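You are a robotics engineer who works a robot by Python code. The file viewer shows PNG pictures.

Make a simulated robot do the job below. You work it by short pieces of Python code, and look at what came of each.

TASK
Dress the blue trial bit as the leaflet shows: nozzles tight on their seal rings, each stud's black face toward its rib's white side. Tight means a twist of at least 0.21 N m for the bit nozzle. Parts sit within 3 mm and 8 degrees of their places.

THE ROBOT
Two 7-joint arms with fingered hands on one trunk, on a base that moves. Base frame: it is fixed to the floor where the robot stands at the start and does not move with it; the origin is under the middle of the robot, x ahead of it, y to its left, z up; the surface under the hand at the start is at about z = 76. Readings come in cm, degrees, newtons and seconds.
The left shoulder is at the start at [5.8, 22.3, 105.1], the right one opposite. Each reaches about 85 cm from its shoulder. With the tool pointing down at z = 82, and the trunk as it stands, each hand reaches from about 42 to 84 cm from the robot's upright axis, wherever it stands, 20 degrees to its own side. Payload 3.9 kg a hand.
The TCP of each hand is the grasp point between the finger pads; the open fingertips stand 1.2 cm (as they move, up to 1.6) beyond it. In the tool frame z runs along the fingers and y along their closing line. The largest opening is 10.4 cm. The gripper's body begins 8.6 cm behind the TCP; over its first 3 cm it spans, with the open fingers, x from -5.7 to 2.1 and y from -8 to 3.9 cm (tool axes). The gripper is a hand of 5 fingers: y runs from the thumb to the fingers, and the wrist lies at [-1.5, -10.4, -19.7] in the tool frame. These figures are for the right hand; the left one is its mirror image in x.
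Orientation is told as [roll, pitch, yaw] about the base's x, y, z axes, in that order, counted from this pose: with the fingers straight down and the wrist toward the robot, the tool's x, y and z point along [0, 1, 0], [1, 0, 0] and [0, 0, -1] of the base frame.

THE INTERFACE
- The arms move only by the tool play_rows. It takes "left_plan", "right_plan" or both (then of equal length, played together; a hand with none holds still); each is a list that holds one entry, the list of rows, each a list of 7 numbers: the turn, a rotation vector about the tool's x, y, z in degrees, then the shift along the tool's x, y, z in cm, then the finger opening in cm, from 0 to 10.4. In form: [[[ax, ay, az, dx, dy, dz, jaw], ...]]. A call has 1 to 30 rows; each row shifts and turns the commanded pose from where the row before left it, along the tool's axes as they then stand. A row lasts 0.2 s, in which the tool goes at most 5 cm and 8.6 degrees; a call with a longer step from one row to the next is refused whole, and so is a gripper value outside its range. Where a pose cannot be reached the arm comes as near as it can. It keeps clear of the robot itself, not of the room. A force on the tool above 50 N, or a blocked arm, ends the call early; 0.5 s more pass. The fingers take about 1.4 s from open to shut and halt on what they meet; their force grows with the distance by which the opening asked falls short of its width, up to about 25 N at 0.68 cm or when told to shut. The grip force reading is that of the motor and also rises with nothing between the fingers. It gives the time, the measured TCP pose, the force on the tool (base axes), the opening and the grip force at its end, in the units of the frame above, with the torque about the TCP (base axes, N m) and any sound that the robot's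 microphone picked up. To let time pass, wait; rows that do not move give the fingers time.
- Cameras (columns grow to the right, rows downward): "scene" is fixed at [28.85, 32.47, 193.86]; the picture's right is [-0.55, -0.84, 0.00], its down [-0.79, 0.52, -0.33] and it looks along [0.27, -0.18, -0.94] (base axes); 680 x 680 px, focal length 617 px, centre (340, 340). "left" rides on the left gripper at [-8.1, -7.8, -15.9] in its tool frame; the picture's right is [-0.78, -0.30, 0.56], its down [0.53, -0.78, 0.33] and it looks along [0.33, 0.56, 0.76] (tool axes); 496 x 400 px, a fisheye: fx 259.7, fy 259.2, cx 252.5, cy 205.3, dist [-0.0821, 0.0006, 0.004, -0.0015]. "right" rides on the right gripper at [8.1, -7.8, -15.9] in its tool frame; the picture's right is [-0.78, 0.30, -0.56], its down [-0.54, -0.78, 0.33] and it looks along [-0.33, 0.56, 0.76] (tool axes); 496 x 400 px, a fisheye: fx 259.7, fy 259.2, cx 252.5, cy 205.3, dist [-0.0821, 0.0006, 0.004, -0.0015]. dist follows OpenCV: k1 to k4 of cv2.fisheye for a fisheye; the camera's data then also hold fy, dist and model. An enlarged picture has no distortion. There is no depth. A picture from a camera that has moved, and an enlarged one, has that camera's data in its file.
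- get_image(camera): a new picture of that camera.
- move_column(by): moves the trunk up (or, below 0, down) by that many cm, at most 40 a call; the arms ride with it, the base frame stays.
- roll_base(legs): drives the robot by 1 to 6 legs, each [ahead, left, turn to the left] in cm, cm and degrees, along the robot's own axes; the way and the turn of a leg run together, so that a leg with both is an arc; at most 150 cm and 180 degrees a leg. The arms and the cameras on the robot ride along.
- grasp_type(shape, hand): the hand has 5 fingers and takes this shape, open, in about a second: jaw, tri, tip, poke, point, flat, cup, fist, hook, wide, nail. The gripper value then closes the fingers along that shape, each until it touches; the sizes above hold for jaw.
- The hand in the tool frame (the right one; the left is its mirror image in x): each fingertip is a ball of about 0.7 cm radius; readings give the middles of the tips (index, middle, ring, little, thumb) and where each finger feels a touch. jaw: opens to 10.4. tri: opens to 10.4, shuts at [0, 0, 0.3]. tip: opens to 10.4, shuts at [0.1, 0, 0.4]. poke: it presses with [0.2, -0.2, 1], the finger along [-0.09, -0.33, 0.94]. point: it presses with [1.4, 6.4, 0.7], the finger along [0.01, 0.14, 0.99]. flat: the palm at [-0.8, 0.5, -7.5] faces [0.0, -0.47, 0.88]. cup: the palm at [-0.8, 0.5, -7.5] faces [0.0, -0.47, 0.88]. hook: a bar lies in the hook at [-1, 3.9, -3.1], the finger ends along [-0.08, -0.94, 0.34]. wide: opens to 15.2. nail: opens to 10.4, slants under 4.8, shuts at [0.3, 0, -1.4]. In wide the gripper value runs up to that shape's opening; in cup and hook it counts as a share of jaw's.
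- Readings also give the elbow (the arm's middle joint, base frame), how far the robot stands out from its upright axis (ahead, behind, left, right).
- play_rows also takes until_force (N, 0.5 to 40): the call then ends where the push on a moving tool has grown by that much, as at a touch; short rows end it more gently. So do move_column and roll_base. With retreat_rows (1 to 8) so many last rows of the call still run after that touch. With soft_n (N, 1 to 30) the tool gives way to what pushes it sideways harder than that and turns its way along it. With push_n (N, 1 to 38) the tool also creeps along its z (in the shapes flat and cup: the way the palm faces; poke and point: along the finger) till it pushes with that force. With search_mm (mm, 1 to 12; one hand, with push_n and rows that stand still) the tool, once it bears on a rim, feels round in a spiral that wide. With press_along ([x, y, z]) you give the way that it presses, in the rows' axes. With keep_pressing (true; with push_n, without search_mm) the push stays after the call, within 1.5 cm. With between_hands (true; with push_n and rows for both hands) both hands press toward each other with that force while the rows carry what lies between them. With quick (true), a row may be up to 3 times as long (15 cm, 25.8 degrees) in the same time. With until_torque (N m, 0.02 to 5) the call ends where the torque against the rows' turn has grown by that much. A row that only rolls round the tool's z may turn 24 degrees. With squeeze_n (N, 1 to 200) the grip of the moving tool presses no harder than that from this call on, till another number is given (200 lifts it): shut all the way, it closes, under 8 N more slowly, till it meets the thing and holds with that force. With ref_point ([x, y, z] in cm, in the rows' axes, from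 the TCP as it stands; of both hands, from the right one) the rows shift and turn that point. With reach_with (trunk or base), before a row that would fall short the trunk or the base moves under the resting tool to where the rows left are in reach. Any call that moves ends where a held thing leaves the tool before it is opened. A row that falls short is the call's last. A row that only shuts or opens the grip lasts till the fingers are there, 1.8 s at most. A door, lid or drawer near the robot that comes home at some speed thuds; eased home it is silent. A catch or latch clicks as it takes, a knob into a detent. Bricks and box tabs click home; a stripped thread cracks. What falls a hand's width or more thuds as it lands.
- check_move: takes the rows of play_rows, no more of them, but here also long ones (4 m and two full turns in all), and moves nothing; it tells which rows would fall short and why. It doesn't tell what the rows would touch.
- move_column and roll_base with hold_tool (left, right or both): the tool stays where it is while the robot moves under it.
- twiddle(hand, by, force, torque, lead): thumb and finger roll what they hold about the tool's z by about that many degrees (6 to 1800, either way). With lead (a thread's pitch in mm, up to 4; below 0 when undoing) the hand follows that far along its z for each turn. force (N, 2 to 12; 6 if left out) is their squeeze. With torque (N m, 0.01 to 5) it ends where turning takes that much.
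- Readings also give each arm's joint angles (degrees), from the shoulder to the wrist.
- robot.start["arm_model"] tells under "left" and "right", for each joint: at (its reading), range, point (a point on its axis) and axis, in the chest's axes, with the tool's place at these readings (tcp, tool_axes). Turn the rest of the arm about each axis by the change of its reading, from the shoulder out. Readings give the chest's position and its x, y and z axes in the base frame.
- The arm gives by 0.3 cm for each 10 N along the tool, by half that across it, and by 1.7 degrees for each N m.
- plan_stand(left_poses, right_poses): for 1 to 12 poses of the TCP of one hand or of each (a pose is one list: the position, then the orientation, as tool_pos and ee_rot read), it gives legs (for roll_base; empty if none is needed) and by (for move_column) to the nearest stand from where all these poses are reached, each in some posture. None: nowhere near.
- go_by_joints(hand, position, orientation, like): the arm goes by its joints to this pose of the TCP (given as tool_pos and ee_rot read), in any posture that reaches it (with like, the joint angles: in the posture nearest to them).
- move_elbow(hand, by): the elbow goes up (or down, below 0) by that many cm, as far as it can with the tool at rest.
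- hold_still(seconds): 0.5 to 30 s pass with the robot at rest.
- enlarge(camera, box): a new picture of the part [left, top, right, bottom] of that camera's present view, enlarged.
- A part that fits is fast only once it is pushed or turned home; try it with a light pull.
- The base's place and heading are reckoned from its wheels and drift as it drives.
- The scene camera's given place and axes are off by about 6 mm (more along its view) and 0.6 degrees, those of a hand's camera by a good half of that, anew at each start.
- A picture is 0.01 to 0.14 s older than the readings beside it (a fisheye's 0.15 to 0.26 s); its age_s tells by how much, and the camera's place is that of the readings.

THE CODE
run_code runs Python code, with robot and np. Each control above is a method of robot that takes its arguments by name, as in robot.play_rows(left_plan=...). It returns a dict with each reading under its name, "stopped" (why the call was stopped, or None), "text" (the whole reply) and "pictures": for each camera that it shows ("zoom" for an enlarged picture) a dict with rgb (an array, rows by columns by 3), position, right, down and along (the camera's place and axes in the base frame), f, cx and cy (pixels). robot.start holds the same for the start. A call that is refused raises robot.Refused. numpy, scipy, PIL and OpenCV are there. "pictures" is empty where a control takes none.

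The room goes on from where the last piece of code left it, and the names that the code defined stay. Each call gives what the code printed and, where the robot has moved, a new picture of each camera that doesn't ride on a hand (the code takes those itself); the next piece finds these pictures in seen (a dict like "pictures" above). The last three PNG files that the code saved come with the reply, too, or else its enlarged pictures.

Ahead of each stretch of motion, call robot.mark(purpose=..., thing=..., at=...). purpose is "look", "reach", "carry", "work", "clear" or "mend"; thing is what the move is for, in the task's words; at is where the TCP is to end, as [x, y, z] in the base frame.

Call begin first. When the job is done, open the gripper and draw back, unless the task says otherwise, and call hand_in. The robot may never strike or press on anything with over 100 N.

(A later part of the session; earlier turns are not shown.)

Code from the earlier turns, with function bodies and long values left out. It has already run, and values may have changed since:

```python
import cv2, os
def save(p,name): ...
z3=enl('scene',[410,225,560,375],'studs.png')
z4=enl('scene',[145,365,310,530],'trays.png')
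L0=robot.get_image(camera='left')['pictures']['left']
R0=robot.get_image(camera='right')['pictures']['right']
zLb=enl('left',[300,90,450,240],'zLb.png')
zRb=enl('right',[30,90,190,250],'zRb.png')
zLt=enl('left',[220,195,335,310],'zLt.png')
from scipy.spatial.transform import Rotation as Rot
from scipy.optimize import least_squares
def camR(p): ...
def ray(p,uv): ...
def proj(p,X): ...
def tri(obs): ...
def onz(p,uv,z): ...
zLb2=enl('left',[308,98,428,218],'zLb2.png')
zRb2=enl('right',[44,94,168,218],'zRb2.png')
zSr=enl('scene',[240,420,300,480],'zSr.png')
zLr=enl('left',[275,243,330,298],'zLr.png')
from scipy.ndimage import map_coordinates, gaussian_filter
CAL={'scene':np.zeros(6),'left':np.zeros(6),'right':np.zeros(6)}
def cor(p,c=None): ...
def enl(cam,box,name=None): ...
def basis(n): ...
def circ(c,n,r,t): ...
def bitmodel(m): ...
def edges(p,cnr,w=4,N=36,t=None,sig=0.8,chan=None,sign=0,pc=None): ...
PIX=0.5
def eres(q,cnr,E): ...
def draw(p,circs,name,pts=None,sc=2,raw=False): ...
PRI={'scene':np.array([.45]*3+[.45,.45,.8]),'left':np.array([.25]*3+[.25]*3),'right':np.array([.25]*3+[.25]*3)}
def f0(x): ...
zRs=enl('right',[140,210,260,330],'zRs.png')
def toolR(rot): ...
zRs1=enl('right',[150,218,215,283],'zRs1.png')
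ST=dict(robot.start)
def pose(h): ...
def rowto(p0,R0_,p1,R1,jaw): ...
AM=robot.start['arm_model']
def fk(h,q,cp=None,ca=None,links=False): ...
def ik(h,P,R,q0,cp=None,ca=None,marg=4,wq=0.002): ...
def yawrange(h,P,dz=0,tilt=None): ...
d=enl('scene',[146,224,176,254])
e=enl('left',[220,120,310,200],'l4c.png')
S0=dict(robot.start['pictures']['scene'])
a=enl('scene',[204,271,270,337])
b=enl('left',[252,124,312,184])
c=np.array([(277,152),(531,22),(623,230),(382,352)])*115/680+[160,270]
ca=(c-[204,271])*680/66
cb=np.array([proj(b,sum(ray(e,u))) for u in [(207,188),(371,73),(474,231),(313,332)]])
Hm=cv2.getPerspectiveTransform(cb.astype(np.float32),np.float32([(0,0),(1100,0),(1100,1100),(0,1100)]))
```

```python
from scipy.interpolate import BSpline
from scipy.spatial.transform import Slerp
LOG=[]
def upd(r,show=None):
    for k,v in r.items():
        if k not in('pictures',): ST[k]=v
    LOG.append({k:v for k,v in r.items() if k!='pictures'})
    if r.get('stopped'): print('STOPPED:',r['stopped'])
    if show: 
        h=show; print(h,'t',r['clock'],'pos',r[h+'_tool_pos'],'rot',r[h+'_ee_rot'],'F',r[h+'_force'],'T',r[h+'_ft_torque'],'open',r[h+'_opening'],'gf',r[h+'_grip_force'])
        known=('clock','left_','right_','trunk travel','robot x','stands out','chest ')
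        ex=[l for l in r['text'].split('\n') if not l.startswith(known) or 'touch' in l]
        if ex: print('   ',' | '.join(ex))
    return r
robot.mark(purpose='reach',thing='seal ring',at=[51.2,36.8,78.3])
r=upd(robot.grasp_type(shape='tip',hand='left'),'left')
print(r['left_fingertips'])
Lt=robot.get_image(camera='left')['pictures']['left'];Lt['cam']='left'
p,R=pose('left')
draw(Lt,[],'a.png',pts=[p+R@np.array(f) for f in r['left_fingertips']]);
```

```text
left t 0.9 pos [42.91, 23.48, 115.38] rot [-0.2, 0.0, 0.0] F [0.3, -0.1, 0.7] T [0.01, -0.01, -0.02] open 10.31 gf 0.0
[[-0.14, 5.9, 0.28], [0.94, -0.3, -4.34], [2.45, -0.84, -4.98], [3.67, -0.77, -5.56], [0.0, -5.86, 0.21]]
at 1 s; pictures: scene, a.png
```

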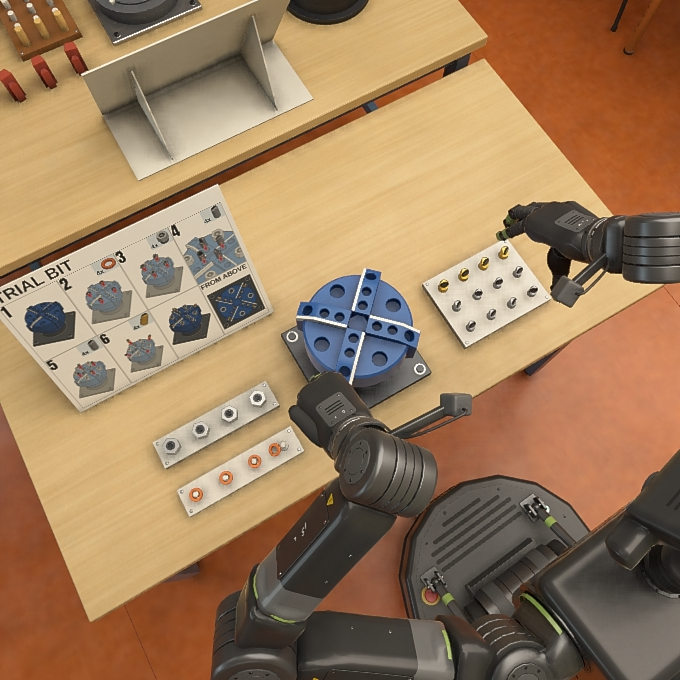

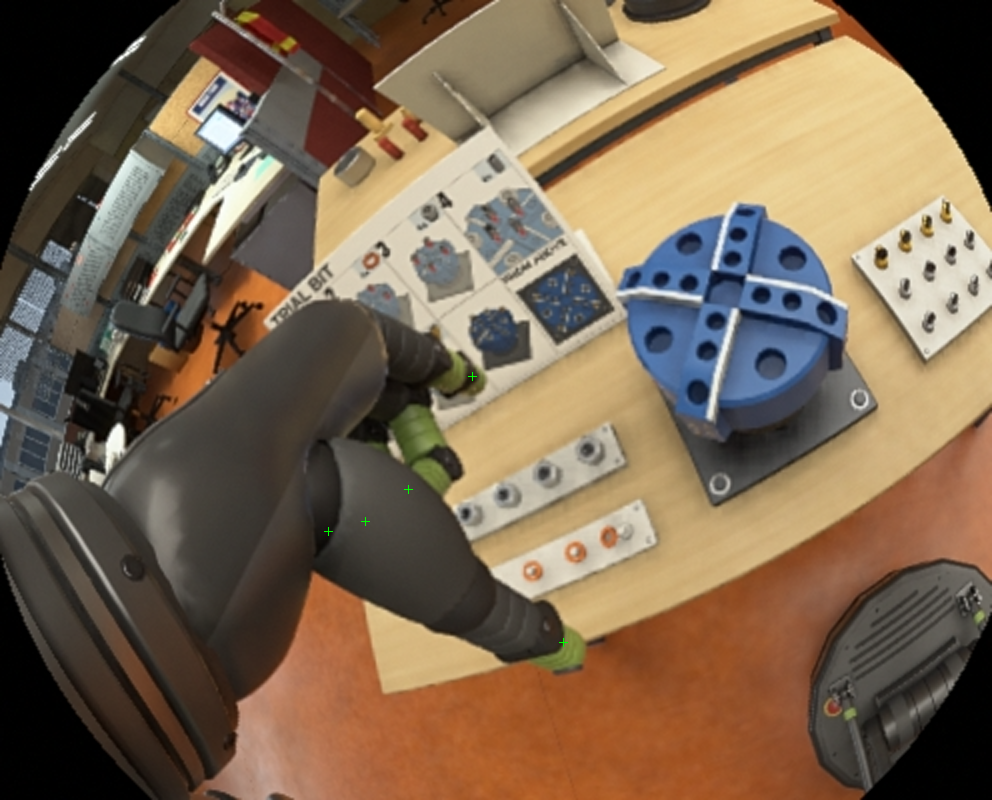

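```python
def plan(p0,R0_,pts,R1,j0,j1,vmax=3.6,wmax=6.5,nmin=3,rs=(0,1),js=(0,1),n=None):
    P=np.array([p0]+[np.asarray(q,float) for q in pts]); k=min(3,len(P)-1)
    kn=np.r_[np.zeros(k),np.linspace(0,1,len(P)-k+1),np.ones(k)]
    C=BSpline(kn,P,k)(np.linspace(0,1,400)); sl=np.r_[0,np.cumsum(np.linalg.norm(np.diff(C,axis=0),axis=1))]; Ln=sl[-1]
    rv=Rot.from_matrix(R1@R0_.T).as_rotvec() if not callable(R1) else None
    Rf=R1 if callable(R1) else (lambda u:Rot.from_rotvec(rv*u).as_matrix()@R0_)
    def ease(t,a=.3):
        v=1/(1-a); return np.where(t<a,v*t*t/(2*a),np.where(t>1-a,1-v*(1-t)**2/(2*a),v*(t-a/2)))
    for N in range(n or nmin,61):
        s=ease(np.arange(1,N+1)/N)
        Q=np.stack([np.interp(s*Ln,sl,C[:,i]) for i in range(3)],1) if Ln>1e-6 else np.tile(P[-1],(N,1))
        U=np.clip((s-rs[0])/(rs[1]-rs[0]),0,1); Jw=j0+(j1-j0)*np.clip((s-js[0])/(js[1]-js[0]),0,1)
        rows=[];p,R=p0,R0_;poses=[]
        for q,u,j in zip(Q,U,Jw):
            Rn=Rf(u); rows.append([float(x) for x in rowto(p,R,q,Rn,j)]); p,R=q,Rn; poses.append((q,Rn))
        A=np.array(rows)
        if np.linalg.norm(A[:,3:6],axis=1).max()<=vmax and np.linalg.norm(A[:,:3],axis=1).max()<=wmax: return rows,poses
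    raise Exception('too long')
JAW={'left':10.4,'right':10.4}
def play(h,rows,show=True,**kw):
    r=robot.play_rows(**{h+'_plan':[rows]},**kw); JAW[h]=rows[-1][6]
    return upd(r,h if show else None)
def go(h,pts,R1=None,jaw=None,kw={},check=False,**k):
    p,R=pose(h); R1=R if R1 is None else R1
    rows,poses=plan(p,R,pts,R1,JAW[h],JAW[h] if jaw is None else jaw,**k)
    if check:
        c=robot.check_move(**{h+'_plan':[rows[:30]]})
        if 'every row is in reach' not in c['text']: print(c['text']); raise Exception('reach')
    for i in range(0,len(rows),30): r=play(h,rows[i:i+30],**kw)
    p,R=pose(h); print('   rows',len(rows),'err',p-poses[-1][0],np.degrees(Rot.from_matrix(R@poses[-1][1].T).as_rotvec()),'q',ST[h+'_joint angles'])
    return r
def grab(cam):
    r=robot.get_image(camera=cam); p=r['pictures'][cam]; p['cam']=cam; return p
def look(cam,X,half,name=None,full=None):
    full=full or grab(cam); uv=proj(cor(full),X); W,Hh=(680,680) if cam=='scene' else (496,400)
    b=[max(0,uv[0]-half),max(0,uv[1]-half),min(W,uv[0]+half),min(Hh,uv[1]+half)]
    p=enl(cam,b,name)
    if cam!='scene': p['tcp']=pose(cam); p['tips']=np.array(ST[cam+'_fingertips'])
    return p
zL0t=look('left',[55,33,77.5],42)
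robot.mark(purpose='reach',thing='seal ring',at=[51.2,36.8,82.5])
go('left',[[49,34,100],[51.2,36.8,90],[51.2,36.8,82.5]],toolR([0,0,-4]),jaw=4.0,check=True)
print(ST['left_fingertips'])
L1=grab('left');p,R=pose('left')
draw(L1,[],'a.png',pts=[p+R@np.array(f) for f in ST['left_fingertips']]+[[51.2,36.8,78.3]]);
zL1=look('left',[51.2,36.3,79],45,'b.png',L1)
```

```text
left t 5.1 pos [51.11, 36.8, 82.76] rot [0.4, 0.1, -3.8] F [0.1, 0.0, 1.0] T [-0.01, -0.03, -0.03] open 3.83 gf 0.0
    left joints allow a turn about the tool's z of: [190.0, -160.0]
   rows 15 err [-0.09  0.    0.26] [0.41 0.07 0.2 ] q [79.4, 77.2, -73.5, 111.3, 64.0, -57.8, 35.9]
[[0.05, 2.7, 0.49], [0.94, -0.34, -4.61], [2.55, -0.69, -5.46], [3.56, -0.82, -6.26], [0.03, -2.81, 0.28]]
at 5 s; pictures: scene, a.png, b.png
```

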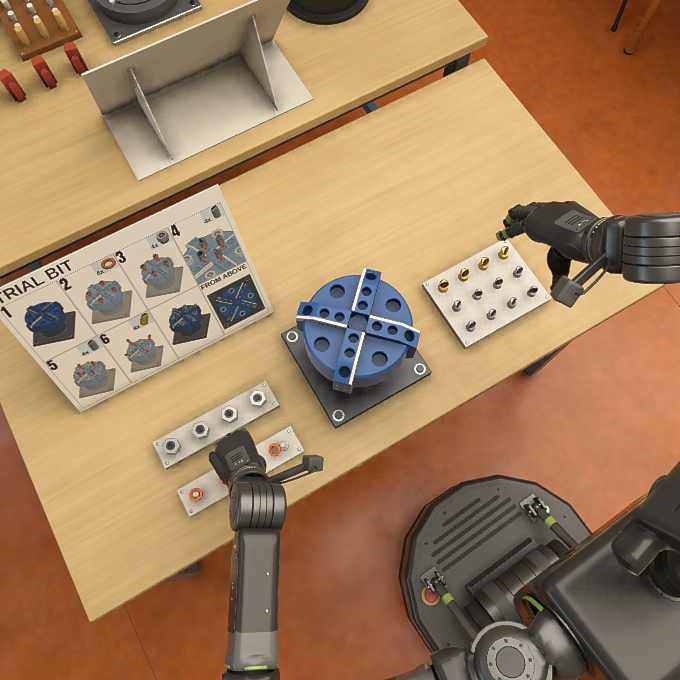

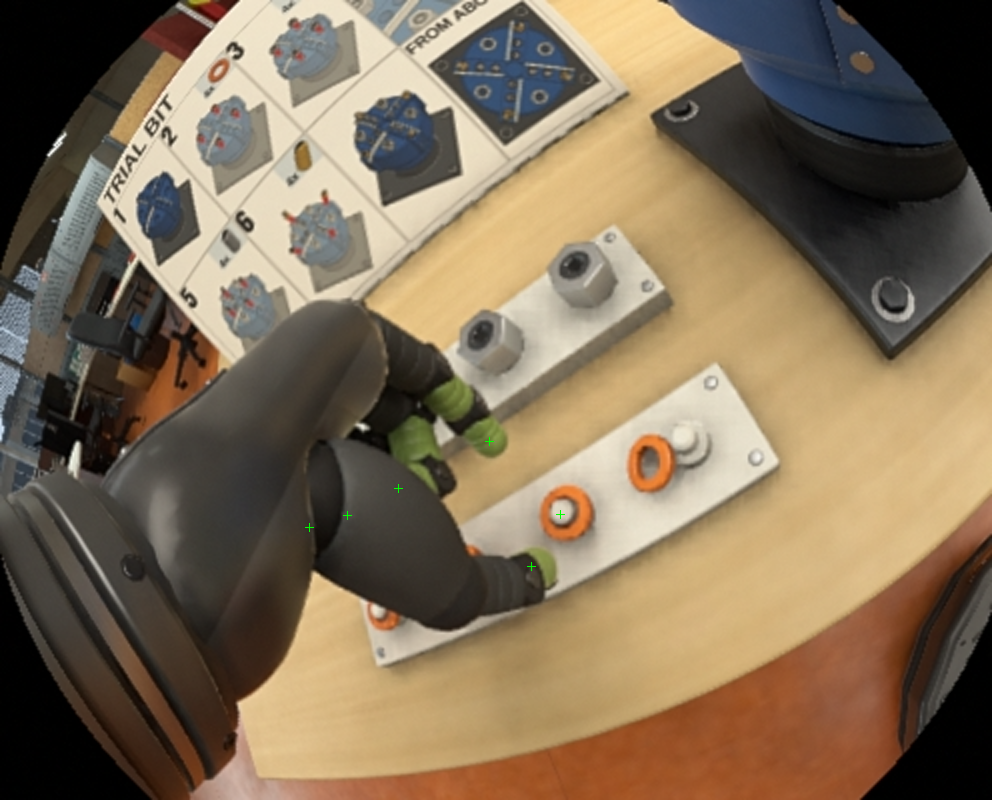

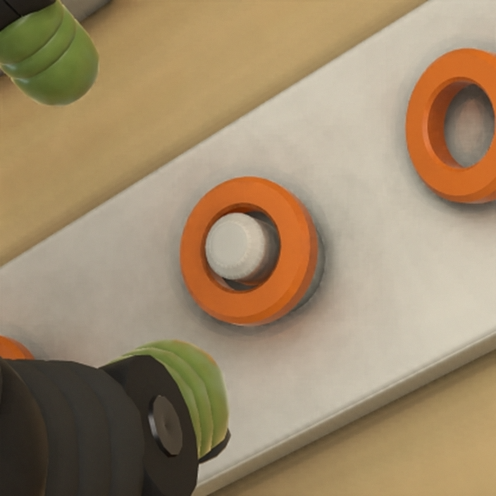

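```python
r=robot.get_image(camera='left'); print([k for k in r.keys()]); print(r['text'])
def grab(cam):
    r=robot.get_image(camera=cam); p=r['pictures'][cam]; p['cam']=cam
    for k,v in r.items():
        if k.startswith(('left_','right_','chest')): ST[k]=v
    return p
L1=grab('left'); print(pose('left')[0],ST['left_ee_rot'])
zL1n=look('left',[61,32,79.5],50,None,L1)
zL1r=look('left',[51,31,77.5],45,None,L1)
zL1b=look('left',[49.8,18.7,78],35,None,L1)
zL1c=look('left',[67,17.5,78],35,None,L1)
save(np.vstack([np.hstack([zL1n['rgb'],zL1r['rgb']]),np.hstack([zL1b['rgb'],zL1c['rgb']])]),'a.png')
zSb3=enl('scene',[272,258,442,428],'b.png')
zSn=enl('scene',[150,375,280,505])
```

```text
['stopped', 'text', 'taken', 'pictures']
taken
[51.11 36.8  82.76] [0.4, 0.1, -3.8]
at 5 s; pictures: a.png, b.png
```

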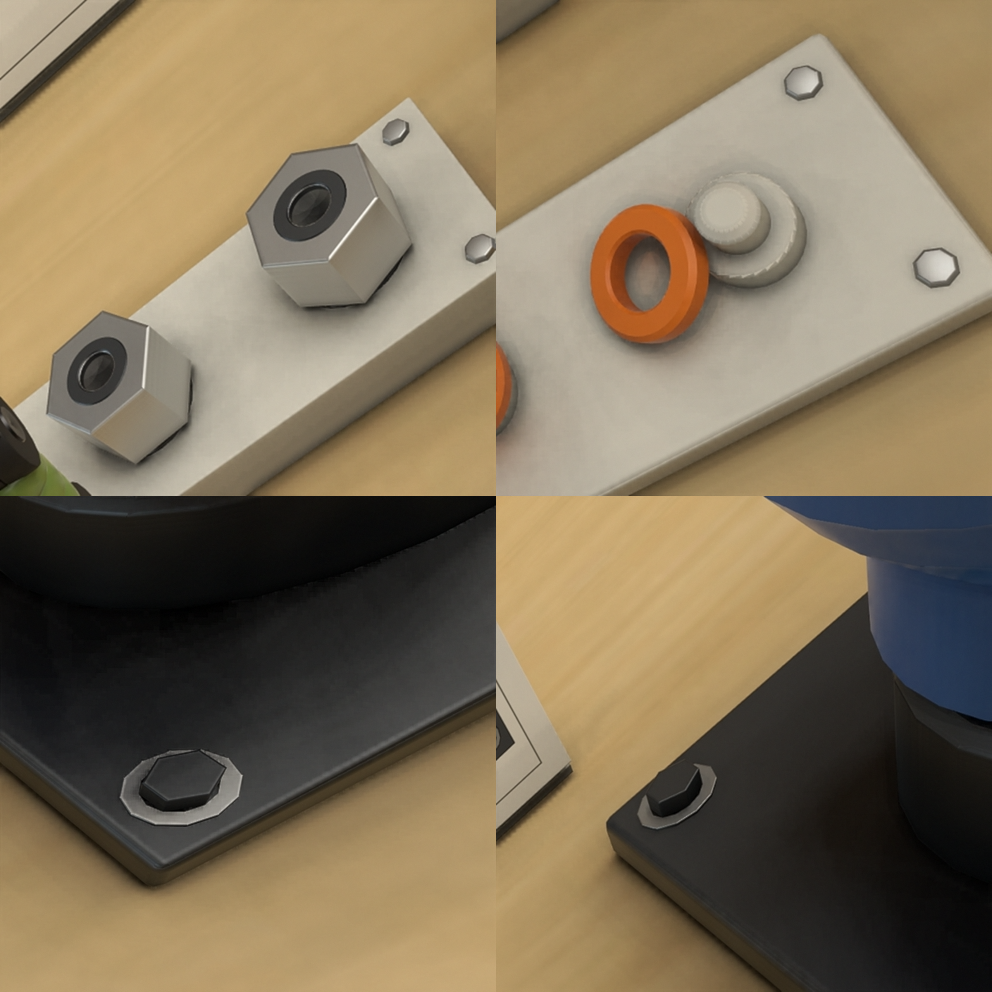

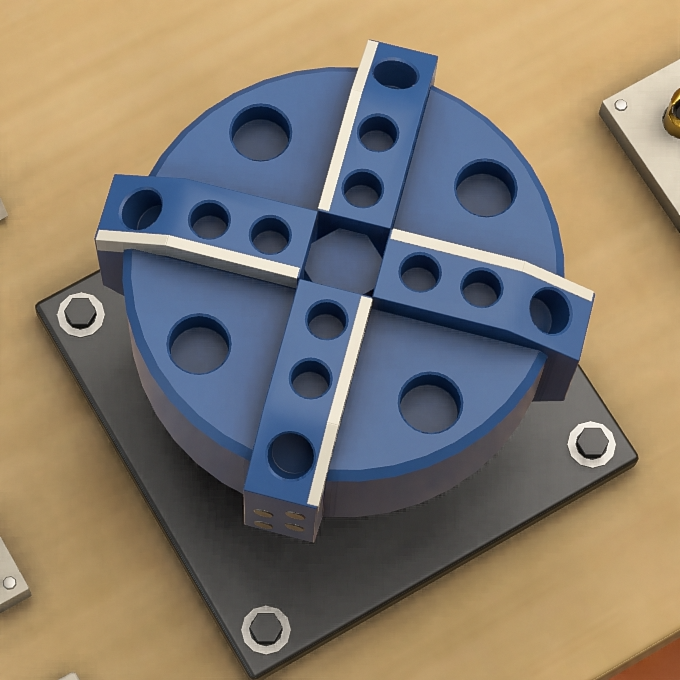

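```python
T=pose('left')[1]; print('mount',T.T@(L1['position']-pose('left')[0]),(camR(L1)@T).round(4))
EZ=np.array([0,0,1.])
def refine(p,cnr,uv0=None,w=3,sign=0,chan=None,t=None,its=3,scale=True):
    q=dict(cor(p)); c,n,r=cnr; c=np.array(c,float)
    if uv0 is not None:
        d=np.array(uv0)-proj(q,c); q['cx']+=d[0]; q['cy']+=d[1]
    for it in range(its):
        E=edges(p,(c,n,r),w if it==0 else max(1.5,w/2),N=48,sign=sign,chan=chan,t=t,pc=q)
        if len(E)<8: return None
        def f(x):
            qq=dict(q); qq['cx']+=x[0]; qq['cy']+=x[1]
            return np.r_[eres(qq,(c,n,r*(1+x[2])),E),x[2]*(2 if scale else 1000)]
        s=least_squares(f,[0,0,0],loss='cauchy',f_scale=.5); q['cx']+=s.x[0]; q['cy']+=s.x[1]; r*=1+s.x[2]
    return proj(q,c),r,np.median(abs(s.fun)),q
FE={ 'n1':([62.1,48.1,80.1],.88),'n2':([61.6,42.1,80.1],.88),'n3':([61.2,36.1,80.1],.88),'n4':([60.9,30.1,80.1],.88),
 'ra':([52.8,28.4,76.9],.35),'rb':([48.8,28.7,76.9],.35),'na':([62.9,27.7,77.9],.35),'nb':([58.7,28,77.9],.35),
 'w3':([49.7,18.7,77.8],1.1),'w2':([48.6,.6,77.8],1.1),'w1':([67.8,17.6,77.8],1.1),'w4':([66.7,-.5,77.8],1.1),
 'sa':([61,-10,77.8],.3),'sb':([48,-9,77.8],.3),'sc':([60,-28,77.8],.3)}
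man=[(z4,dict(n1=(105,331),n2=(227,264),n3=(346,199),n4=(463,134),ra=(593,272),rb=(635,347),na=(491,83),nb=(533,159))),
(zLt,dict(n1=(61,241),n2=(135,207),n3=(213,164),n4=(298,119),ra=(402,237),rb=(431,306),na=(334,80),nb=(359,141))),
(zL1n,dict(n3=(97,371),n4=(310,205),na=(396,132),nb=(480,248))),
(zL1r,dict(ra=(307,82),rb=(440,267))),(zL1b,dict(w3=(181,291))),(zL1c,dict(w1=(181,299))),
(zSb3,dict(w1=(81,314),w2=(591,444),w3=(266,630))),(z3,dict(sa=(78,268),sb=(258,533),sc=(433,75))),
(zLb,dict(w2=(330,362),w3=(129,451),sa=(351,184),sb=(485,294))),
(zRb,dict(w3=(177,323),w2=(343,415),w4=(433,311),n4=(147,183),n3=(84,141))),
(zRs,dict(sa=(219,37),sb=(83,243),sc=(449,193)))]
for z in (zRs,zRs1): z['cam']='right'
OBS=[];tiles=[]
def tile(p,q,cnr,uv,sz=120):
    e=proj(q,circ(*cnr,np.linspace(0,2*np.pi,24))); rad=abs(e-uv).max()*1.6; sc=sz/2/rad
    A=np.array([[sc,0,sz/2-.5-sc*(uv[0]-.5)],[0,sc,sz/2-.5-sc*(uv[1]-.5)]]); im=cv2.warpAffine(p['rgb'],A,(sz,sz),flags=cv2.INTER_CUBIC)
    for u in (e-uv)*sc+sz/2-.5: cv2.circle(im,(int(round(u[0])),int(round(u[1]))),1,(255,0,0),-1)
    return im
def sheet(tiles,name,nc=10):
    tiles=tiles+[tiles[0]*0]*(-len(tiles)%nc); save(np.vstack([np.hstack(tiles[i:i+nc]) for i in range(0,len(tiles),nc)]),name)
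for p,d in man:
    for k,uv in d.items():
        c=onz(cor(p),uv,FE[k][0][2]); sg=-1 if k[0]=='w' else 1
        o=refine(p,(c,EZ,FE[k][1]),uv,w=3,sign=sg)
        print(k,uv,o[0],round(o[1],2),round(o[2],2),end=' ; ')
        OBS.append((p,k,o[0])); tiles.append(tile(p,o[3],(c,EZ,o[1]),o[0]))
sheet(tiles,'a.png')
```

```text
mount [ -8.05  -7.88 -15.71] [[-0.78 -0.29  0.56]
 [ 0.53 -0.78  0.33]
 [ 0.33  0.56  0.76]]
n1 (105, 331) [105.44 332.37] 0.86 0.06 ; n2 (227, 264) [226.78 265.65] 0.86 0.05 ; n3 (346, 199) [346.02 200.  ] 0.86 0.06 ; n4 (463, 134) [463.19 135.52] 0.86 0.06 ; ra (593, 272) [593.12 272.16] 0.34 0.09 ; rb (635, 347) [635.03 347.51] 0.34 0.08 ; na (491, 83) [491.17  83.86] 0.34 0.07 ; nb (533, 159) [533.4  159.54] 0.35 0.1 ; n1 (61, 241) [ 60.96 245.82] 0.85 0.07 ; n2 (135, 207) [134.52 206.61] 0.86 0.06 ; n3 (213, 164) [213.51 164.65] 0.86 0.05 ; n4 (298, 119) [298.51 119.34] 0.86 0.06 ; ra (402, 237) [401.82 237.78] 0.35 0.08 ; rb (431, 306) [431.13 307.02] 0.35 0.11 ; na (334, 80) [334.02  80.79] 0.34 0.09 ; nb (359, 141) [359.66 141.48] 0.34 0.07 ; n3 (97, 371) [ 96.53 370.98] 0.86 0.12 ; n4 (310, 205) [309.26 205.49] 0.86 0.06 ; na (396, 132) [395.59 132.64] 0.34 0.24 ; nb (480, 248) [480.64 248.33] 0.35 0.23 ; ra (307, 82) [307.17  82.8 ] 0.34 0.29 ; rb (440, 267) [440.07 267.8 ] 0.34 0.35 ; w3 (181, 291) [178.69 291.05] 1.16 0.43 ; w1 (181, 299) [180.1  300.64] 1.18 0.21 ; w1 (81, 314) [ 80.97 314.72] 1.16 0.17 ; w2 (591, 444) [591.73 444.33] 1.15 0.17 ; w3 (266, 630) [266.06 629.87] 1.15 0.21 ; sa (78, 268) [ 78.28 268.74] 0.35 0.16 ; sb (258, 533) [258.72 533.28] 0.34 0.15 ; sc (433, 75) [433.83  75.26] 0.35 0.13 ; w2 (330, 362) [329.75 362.25] 1.15 0.12 ; w3 (129, 451) [129.12 451.23] 1.16 0.08 ; sa (351, 184) [350.98 183.6 ] 0.37 0.13 ;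 sb (485, 294) [485.15 294.29] 0.38 0.16 ; w3 (177, 323) [177.51 322.59] 1.17 0.14 ; w2 (343, 415) [343.27 415.7 ] 1.17 0.09 ; w4 (433, 311) [433.88 311.12] 1.19 0.13 ; n4 (147, 183) [146.67 182.45] 0.83 0.07 ; n3 (84, 141) [ 82.43 140.79] 0.84 0.06 ; sa (219, 37) [218.85  37.84] 0.36 0.08 ; sb (83, 243) [ 83.14 243.03] 0.37 0.1 ; sc (449, 193) [449.7  193.11] 0.37 0.13 ;
at 5 s; pictures: a.png
```

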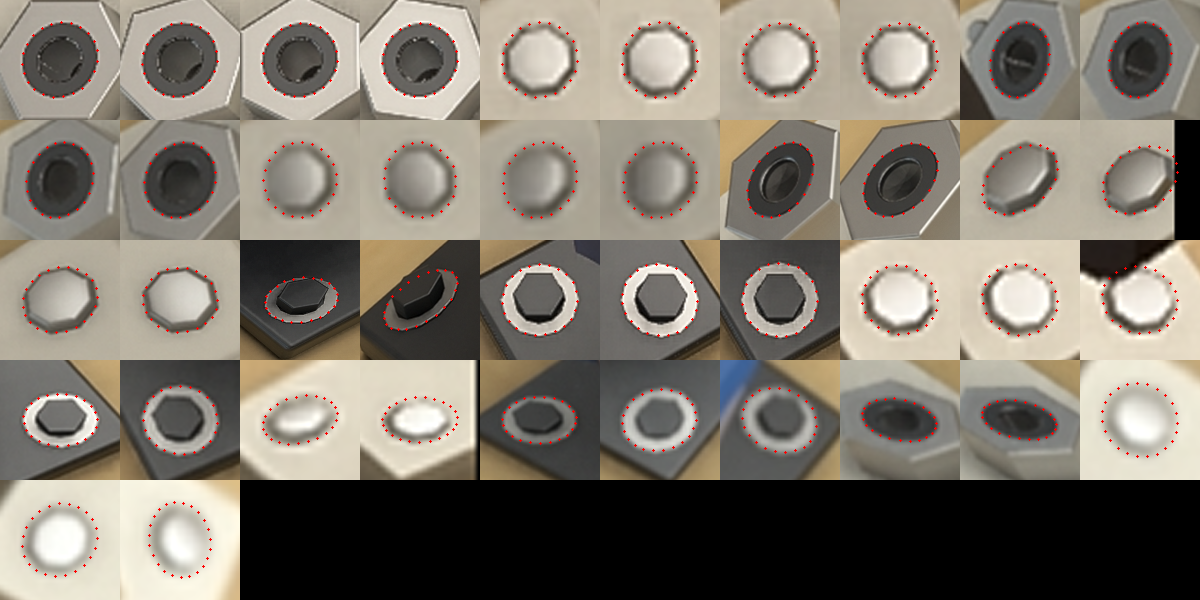

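```python
# bit params: cx,cy,yaw,zr,n0,ek,slope(deg)
BP=np.array([58.18,9.09,-48.6,95.33,1.1,7.5,20.])
def stripe(bp,i,e):
    a=np.radians(bp[2]+90*i); u=np.array([np.cos(a),np.sin(a),0]); n=np.array([-np.sin(a),np.cos(a),0]); e=np.asarray(e,float)
    return np.array([bp[0],bp[1],bp[3]])+e[:,None]*u+bp[4]*n-EZ*(np.maximum(e-bp[5],0)*np.tan(np.radians(bp[6])))[:,None],n
def stripe_edges(p,w=5,bp=None,q=None):
    bp=BP if bp is None else bp; q=q or cor(p); im=gaussian_filter(p['rgb'][...,0].astype(float),.7); out=[]
    es=np.r_[np.linspace(2,7,14),np.linspace(8.1,10.3,6)]; s=np.arange(-w,w+.01,.25)
    for i in range(4):
        X,n=stripe(bp,i,es); uv=proj(q,X); tg=proj(q,stripe(bp,i,es+.02)[0])-uv; tg/=np.linalg.norm(tg,axis=1)[:,None]
        nr=np.stack([tg[:,1],-tg[:,0]],1); nr*=np.sign(((proj(q,X+.05*n)-uv)*nr).sum(1))[:,None]
        for e,u,nn in zip(es,uv,nr):
            P=u+s[:,None]*nn-PIX
            if P.min()<2 or P[:,0].max()>im.shape[1]-3 or P[:,1].max()>im.shape[0]-3: continue
            v=map_coordinates(im,[P[:,1],P[:,0]],order=1); g=np.gradient(v)*4; j=np.argmax(g)
            if 3<j<len(s)-4 and g[j]>18 and v[j:].max()>150:
                a,b=max(0,j-6),min(len(s),j+7); ww=np.maximum(g[a:b]-.3*g[j],0); sj=(ww*s[a:b]).sum()/ww.sum()
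                out.append((i,e,*(u+sj*nn),*nn))
    return np.array(out).reshape(-1,6)
def sres(q,bp,E):
    r=np.zeros(len(E))
    for i in range(4):
        m=E[:,0]==i
        if m.any(): r[m]=((proj(q,stripe(bp,i,E[m,1])[0])-E[m,2:4])*E[m,4:6]).sum(1)
    return r
PTS={k:np.array(v[0],float) for k,v in FE.items()}
def pkey(p): return (p['cam'],)+tuple(np.round(p['position'],2))
PN={}
def ba(SOBS,verbose=True,extra=None):
    global BP
    cams=list(CAL); keys=[k for k in PTS if any(o[1]==k for o in OBS)]
    pk=sorted({pkey(o[0]) for o in OBS+SOBS if o[0]['cam']!='scene'})
    x0=np.r_[np.concatenate([CAL[c] for c in cams]),BP,np.concatenate([PTS[k] for k in keys]),np.zeros(6*len(pk)),np.zeros(len(SOBS))]
    def un(x):
        C={c:x[6*i:6*i+6] for i,c in enumerate(cams)}; bp=x[18:25]; P={k:x[25+3*i:28+3*i] for i,k in enumerate(keys)}
        o=25+3*len(keys); N={k:x[o+6*i:o+6*i+6] for i,k in enumerate(pk)}; return C,bp,P,N,x[o+6*len(pk):]
    def f(x,parts=False):
        C,bp,P,N,bias=un(x); Q={}
        def gq(p):
            if id(p) not in Q: Q[id(p)]=cor(p,C[p['cam']]+N.get(pkey(p),0))
            return Q[id(p)]
        r1=[(proj(gq(p),P[k])-uv)/(.25+.008*p['f']/np.linalg.norm(P[k]-p['position'])) for p,k,uv in OBS if k in P]
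        r2=[(sres(gq(p),bp,E)-b)/.6 for (p,E),b in zip(SOBS,bias)]
        r3=[C[c]/PRI[c] for c in cams]+[N[k]/np.array([.05]*3+[.03]*3) for k in pk]+[bias/.4]
        zz=lambda ks:[(P[a][2]-P[ks[0]][2])/.015 for a in ks[1:] if a in P]
        r4=np.array(zz(['n1','n2','n3','n4'])+zz(['ra','rb'])+zz(['na','nb'])+zz(['w1','w2','w3','w4'])+zz(['sa','sb','sc']))
        if parts: return r1,r2,r3,r4
        return np.concatenate(r1+r2+r3+[r4]+([extra(C)] if extra else []))
    s=least_squares(f,x0,loss='soft_l1',f_scale=2); C,BP,P,N,bias=un(s.x); CAL.update(C); PTS.update(P); PN.update(N)
    if verbose:
        r1,r2,r3,r4=f(s.x,True); cov=np.sqrt(np.diag(np.linalg.pinv(s.jac.T@s.jac)))
        print('pts rms',np.std(r1).round(2),'stripe rms',[round(np.std(r),2) for r in r2],'bias',bias,'z',r4)
        for i,c in enumerate(cams): print(c,CAL[c],'+-',cov[6*i:6*i+6])
        print('BP',BP,'+-',cov[18:25]); print('pose noise max',np.abs(np.array(list(N.values()))).max(0))
    return s
for w in (7,3):
    SOBS=[(p,stripe_edges(p,w)) for p in (zSb3,zLb2,zRb2)]; print([len(e) for p,e in SOBS])
    s=ba(SOBS)
for k in PTS: print(k,PTS[k],end='; ')
```

```text
[80, 80, 80]
pts rms 0.2 stripe rms [np.float64(0.15), np.float64(0.16), np.float64(0.2)] bias [-0.    0.06  0.18] z [ 0.02 -0.13  0.12  0.03  0.11  0.01 -0.19  0.    0.08 -0.01]
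scene [-0.15 -0.35 -0.48 -0.25  0.35  0.25] +- [0.08 0.08 0.14 0.23 0.24 0.23]
left [ 0.08 -0.19 -0.03  0.14  0.22  0.24] +- [0.09 0.09 0.14 0.18 0.21 0.2 ]
right [-0.17  0.35 -0.09  0.63 -0.09 -0.16] +- [0.12 0.1  0.13 0.23 0.18 0.19]
BP [ 58.12   9.06 -48.75  95.49   1.14   7.48  25.14] +- [0.19 0.21 0.16 0.22 0.01 0.06 0.63]
pose noise max [0.01 0.01 0.03 0.01 0.   0.01]
[80, 80, 80]
pts rms 0.2 stripe rms [np.float64(0.13), np.float64(0.12), np.float64(0.13)] bias [0.01 0.04 0.2 ] z [ 0.02 -0.13  0.11  0.03  0.11 -0.   -0.18  0.    0.08 -0.01]
scene [-0.14 -0.37 -0.48 -0.28  0.32  0.25] +- [0.08 0.08 0.14 0.23 0.24 0.22]
left [ 0.08 -0.2  -0.04  0.14  0.22  0.24] +- [0.09 0.09 0.14 0.18 0.21 0.2 ]
right [-0.16  0.36 -0.09  0.64 -0.09 -0.15] +- [0.12 0.1  0.13 0.23 0.18 0.19]
BP [ 58.12   9.05 -48.76  95.48   1.14   7.49  25.06] +- [0.19 0.21 0.16 0.22 0.01 0.06 0.62]
pose noise max [0.01 0.01 0.03 0.01 0.   0.01]
n1 [61.69 47.75 80.11]; n2 [61.3  41.78 80.11]; n3 [60.92 35.81 80.11]; n4 [60.53 29.85 80.11]; ra [52.43 28.16 77.54]; rb [48.45 28.42 77.54]; na [62.47 27.42 78.15]; nb [58.29 27.68 78.15]; w3 [49.61 18.77 78.04]; w2 [48.42  0.46 78.05]; w1 [67.92 17.57 78.05]; w4 [66.76 -0.75 78.05]; sa [ 62.13 -11.43  78.21]; sb [ 47.6  -10.48  78.21]; sc [ 60.87 -30.96  78.21];
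at 5 s; pictures: none, as the robot has not moved
```

```python
def corp(p): return cor(p,CAL[p['cam']]+PN.get(pkey(p),0))
orange=lambda im:(im[...,0]-im[...,2])*1.0-0.5*(im[...,1]-im[...,2])
def omask(rgb):
    im=gaussian_filter(rgb.astype(float),(.6,.6,0)); return (im[...,0]-im[...,1])/(im[...,0]+10)
def ocontour(p,uv,th=.33):
    from scipy.ndimage import label
    m=omask(p['rgb']); mm=cv2.resize(m,None,fx=4,fy=4,interpolation=cv2.INTER_LINEAR)>th
    cs,hi=cv2.findContours(mm.astype(np.uint8),cv2.RETR_CCOMP,cv2.CHAIN_APPROX_NONE)
    return [(c[:,0,:]+.5)/4 for c in cs if len(c)>100],m
def ringsil(q,c,n,rg):
    R_,hh,ch=rg[:3]; t=np.linspace(0,2*np.pi,90,endpoint=False); n=np.array(n)/np.linalg.norm(n)
    P=np.vstack([circ(c+n*z,n,r,t) for r,z in ((R_-ch,hh/2),(R_,hh/2-ch),(R_,-hh/2+ch),(R_-ch,-hh/2))])
    return proj(q,P)
def hullres(uv,pts):
    from scipy.spatial import ConvexHull
    eq=ConvexHull(uv).equations; return (pts@eq[:,:2].T+eq[:,2]).max(1)
def ringpts(p,c,n,rg,w=12):
    uv=ringsil(corp(p),np.array(c,float),n,rg); cs,m=ocontour(p,None); P=np.vstack(cs)[::6]
    return P[abs(hullres(uv,P))<w]
RG=np.array([1.22,.5,.08])
views=[zSr,zLr,zL1]
c0=np.array([50.8,36.5,78.6])
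for w in (18,4):
    PP=[ringpts(p,c0,EZ,RG,w) for p in views]
    def f(x): return np.concatenate([hullres(ringsil(corp(p),x[:3],EZ,[x[3],x[4],.08]),P)/np.sqrt(len(P)/20) for p,P in zip(views,PP)])
    s=least_squares(f,np.r_[c0,RG[:2]],loss='cauchy',f_scale=.2); c0=s.x[:3]; RG[:2]=s.x[3:]
    print(s.x,[len(P) for P in PP],np.median(abs(s.fun)))
R3c=c0.copy()
def sphere_c(q,X,r):
    d=X-q['position']; return (X,d/np.linalg.norm(d),r)
p,R=pose('left')
zf=look('left',p,45)
tips=[p+R@np.array(ST['left_fingertips'][i]) for i in (0,4)]
draw(zf,[sphere_c(cor(zf),X,.7) for X in tips],'a.png',pts=tips)
draw(zL1,[(c0+EZ*z,EZ,r) for r,z in ((RG[0]-.08,RG[1]/2),(RG[0],-RG[1]/2+.08),(.7,RG[1]/2))],'b.png');
```

```text
[50.99 36.47 78.48  1.21  0.46] [286, 194, 268] 0.113879845140256
[50.99 36.47 78.48  1.21  0.46] [286, 151, 268] 0.10556918722703969
at 5 s; pictures: a.png, b.png
```

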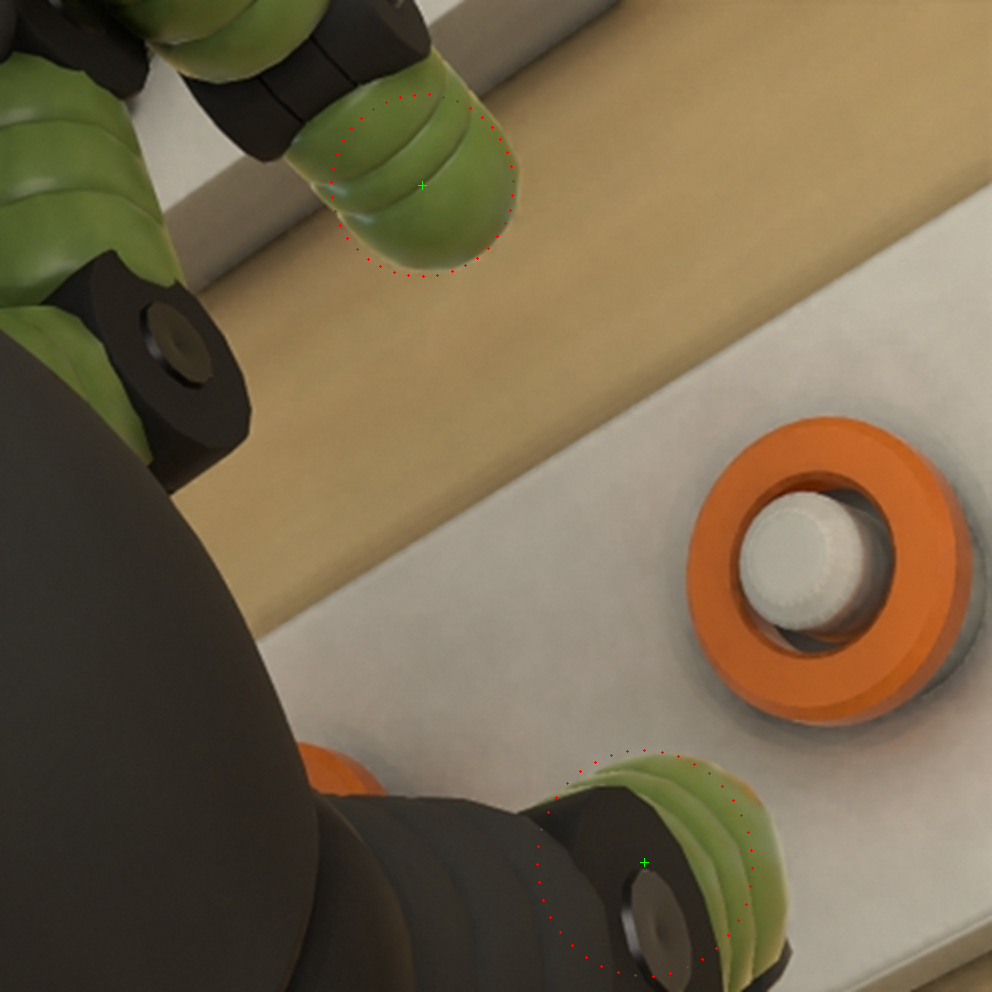

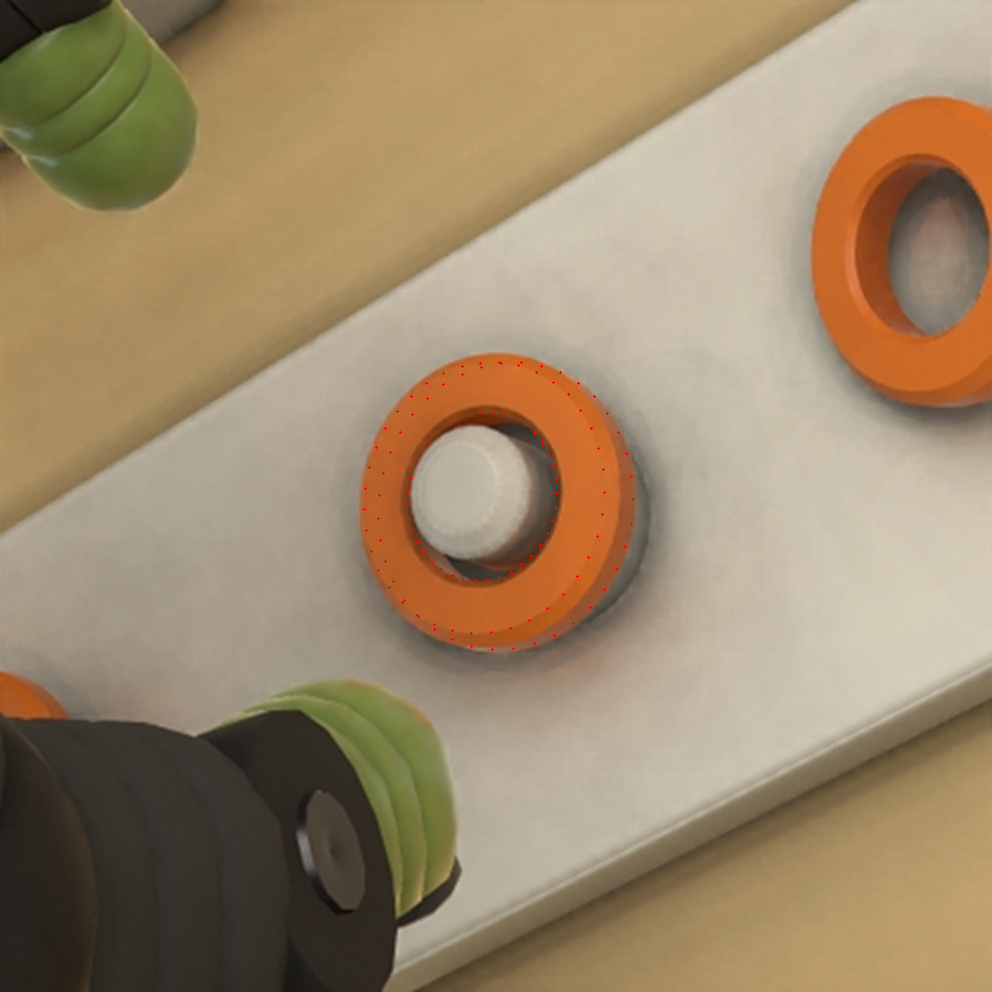

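```python
def orth(R):
    U,_,Vt=np.linalg.svd(R); return U@Vt
MOUNT={}
for h,p_ in (('left',L0),('right',R0)):
    T=toolR(robot.start[h+'_ee_rot']); MOUNT[h]=(T.T@(p_['position']-robot.start[h+'_tool_pos']), orth(camR(p_))@T)
def campose(p):
    t,Rm=MOUNT[p['cam']]; T=orth(camR(p)).T@Rm
    return np.array(p['position'])-T@t,T
R0T=toolR([0,0,0])
def eul(T): return Rot.from_matrix(T@R0T.T).as_euler('xyz',degrees=True)
def refresh(h,verbose=True):
    p=grab(h); P,T=campose(p)
    if verbose: print('   rest pose',P,eul(T),'vs reading',P-np.array(ST[h+'_tool_pos']),eul(T)-np.array(ST[h+'_ee_rot']))
    ST[h+'_tool_pos']=P; ST[h+'_ee_rot']=eul(T); return p
refresh('left')
tgt=R3c+[0,0,.47]
robot.mark(purpose='reach',thing='seal ring',at=list(tgt))
go('left',[tgt+[0,0,1.8],tgt],toolR([0,0,-4]),jaw=3.4,vmax=1.2)
L2=refresh('left'); print(ST['left_fingertips'])
zL2=look('left',R3c,36,None,L2)
p,R=pose('left'); tips=[p+R@np.array(ST['left_fingertips'][i]) for i in (0,4)]
draw(zL2,[sphere_c(cor(zL2),X,.7) for X in tips]+[(R3c+EZ*.23,EZ,1.13)],'a.png',pts=tips);
```

```text
rest pose [51.13 36.71 82.65] [ 0.17 -0.04 -3.71] vs reading [ 0.02 -0.09 -0.11] [-0.23 -0.14  0.09]
left t 6.4 pos [50.98, 36.61, 78.94] rot [-0.1, 0.4, -4.4] F [0.6, -0.3, -0.5] T [0.01, -0.03, 0.01] open 3.43 gf 0.1
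    left joints allow a turn about the tool's z of: [190.0, -140.0]
   rows 5 err [-0.01  0.14 -0.01] [-0.07  0.41 -0.4 ] q [75.1, 76.3, -75.2, 110.1, 60.5, -52.8, 37.5]
   rest pose [50.98 36.31 79.  ] [-0.35  0.27 -4.27] vs reading [ 0.   -0.3   0.06] [-0.25 -0.13  0.13]
[[0.06, 2.42, 0.42], [0.94, -0.34, -4.61], [2.55, -0.69, -5.46], [3.73, -0.74, -6.12], [-0.01, -2.51, 0.28]]
at 6 s; pictures: scene, a.png
```

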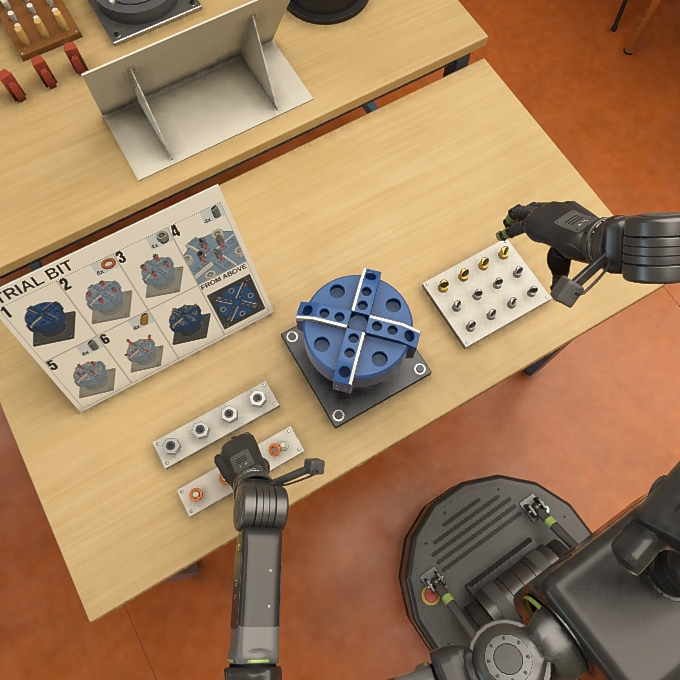

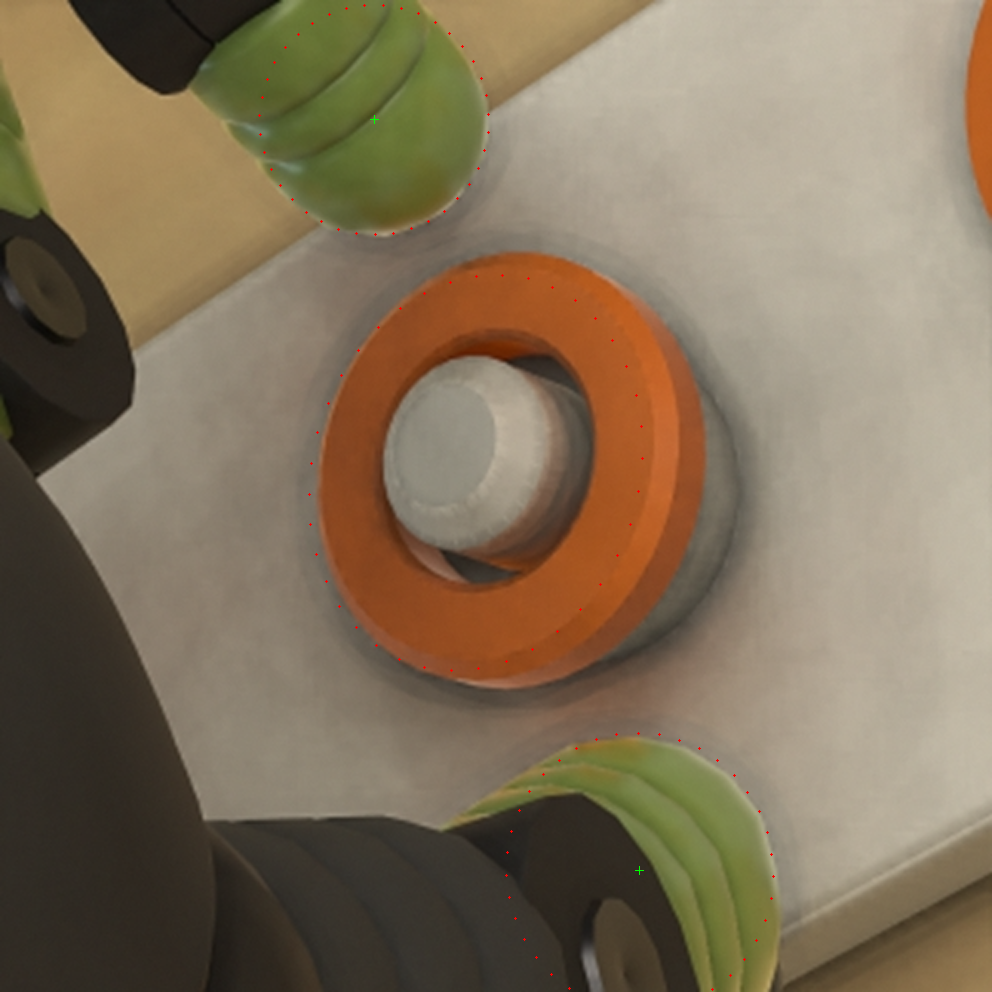

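```python
def ringfit(p,c0,n0=EZ,free_n=True,zfix=None,ws=(25,8,3),name=None,q=None):
    q=q or cor(p); cs,m=ocontour(p,None); A=np.vstack(cs)[::8]; c=np.array(c0,float); a,b,n0=basis(n0); nn=np.zeros(2)
    # drop contour points next to fingers (green or dark)
    im=cv2.GaussianBlur(p['rgb'],(0,0),1).astype(float); bad=((im[...,1]>im[...,0]+3)&(im[...,1]>im[...,2]+18))|(im.max(2)<35)
    bad=cv2.dilate(bad.astype(np.uint8),np.ones((9,9),np.uint8))>0
    A=A[~bad[np.clip(A[:,1].astype(int),0,bad.shape[0]-1),np.clip(A[:,0].astype(int),0,bad.shape[1]-1)]]
    for w in ws:
        P=A[abs(hullres(ringsil(q,c,n0+a*nn[0]+b*nn[1],RG),A))<w]
        def f(x):
            r=hullres(ringsil(q,x[:3],n0+a*x[3]+b*x[4],RG),P)/np.sqrt(len(P)/30)
            return np.r_[r,x[3:]*(1 if free_n else 300),0 if zfix is None else (x[2]-zfix)*30]
        s=least_squares(f,np.r_[c,nn],loss='cauchy',f_scale=.3); c=s.x[:3]; nn=s.x[3:]
    n=n0+a*nn[0]+b*nn[1]; n/=np.linalg.norm(n)
    if name: draw(p,[(c+n*RG[1]/2,n,RG[0]-.08),(c-n*(RG[1]/2-.08),n,RG[0])],name)
    return c,n,len(P),np.median(abs(hullres(ringsil(q,c,n,RG),P))).round(2)
print(ringfit(zL2,R3c,free_n=False),ringfit(zL2,R3c,free_n=False,zfix=R3c[2]),ringfit(zL2,R3c))
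robot.mark(purpose='reach',thing='seal ring',at=list(tgt))
play('left',[[0,0,0,0,0,0,0]],squeeze_n=5)
print(ST['left_fingertips'])
L3=refresh('left'); zL3=look('left',R3c,36,None,L3)
o=ringfit(zL3,R3c,name='a.png');p,R=pose('left');print(o,R.T@(o[0]-p))
```

```text
(array([50.97, 36.35, 78.51]), array([-0.,  0.,  1.]), 290, np.float64(0.24)) (array([50.97, 36.35, 78.5 ]), array([-0.,  0.,  1.]), 290, np.float64(0.24)) (array([50.97, 36.35, 78.52]), array([-0.  ,  0.01,  1.  ]), 290, np.float64(0.19))
left t 7.7 pos [51.09, 36.59, 79.03] rot [-0.1, 0.3, -4.2] F [2.0, -0.4, 3.0] T [-0.04, -0.05, 0.0] open 1.71 gf 5.0
    left_touch: [[0.0, 1.04, 0.68], -, -, -, [0.01, -1.09, 0.69]] | left joints allow a turn about the tool's z of: [190.0, -140.0]
[[-0.03, 1.48, 0.38], [0.91, -0.34, -4.91], [2.47, -0.74, -5.68], [3.65, -0.9, -6.45], [-0.03, -1.45, 0.22]]
   rest pose [50.97 36.39 78.94] [-0.34  0.26 -4.33] vs reading [-0.12 -0.2  -0.09] [-0.24 -0.04 -0.13]
(array([50.87, 36.52, 78.34]), array([-0.01, -0.  ,  1.  ]), 188, np.float64(0.16)) [ 0.12 -0.11  0.59]
at 8 s; pictures: scene, a.png
```

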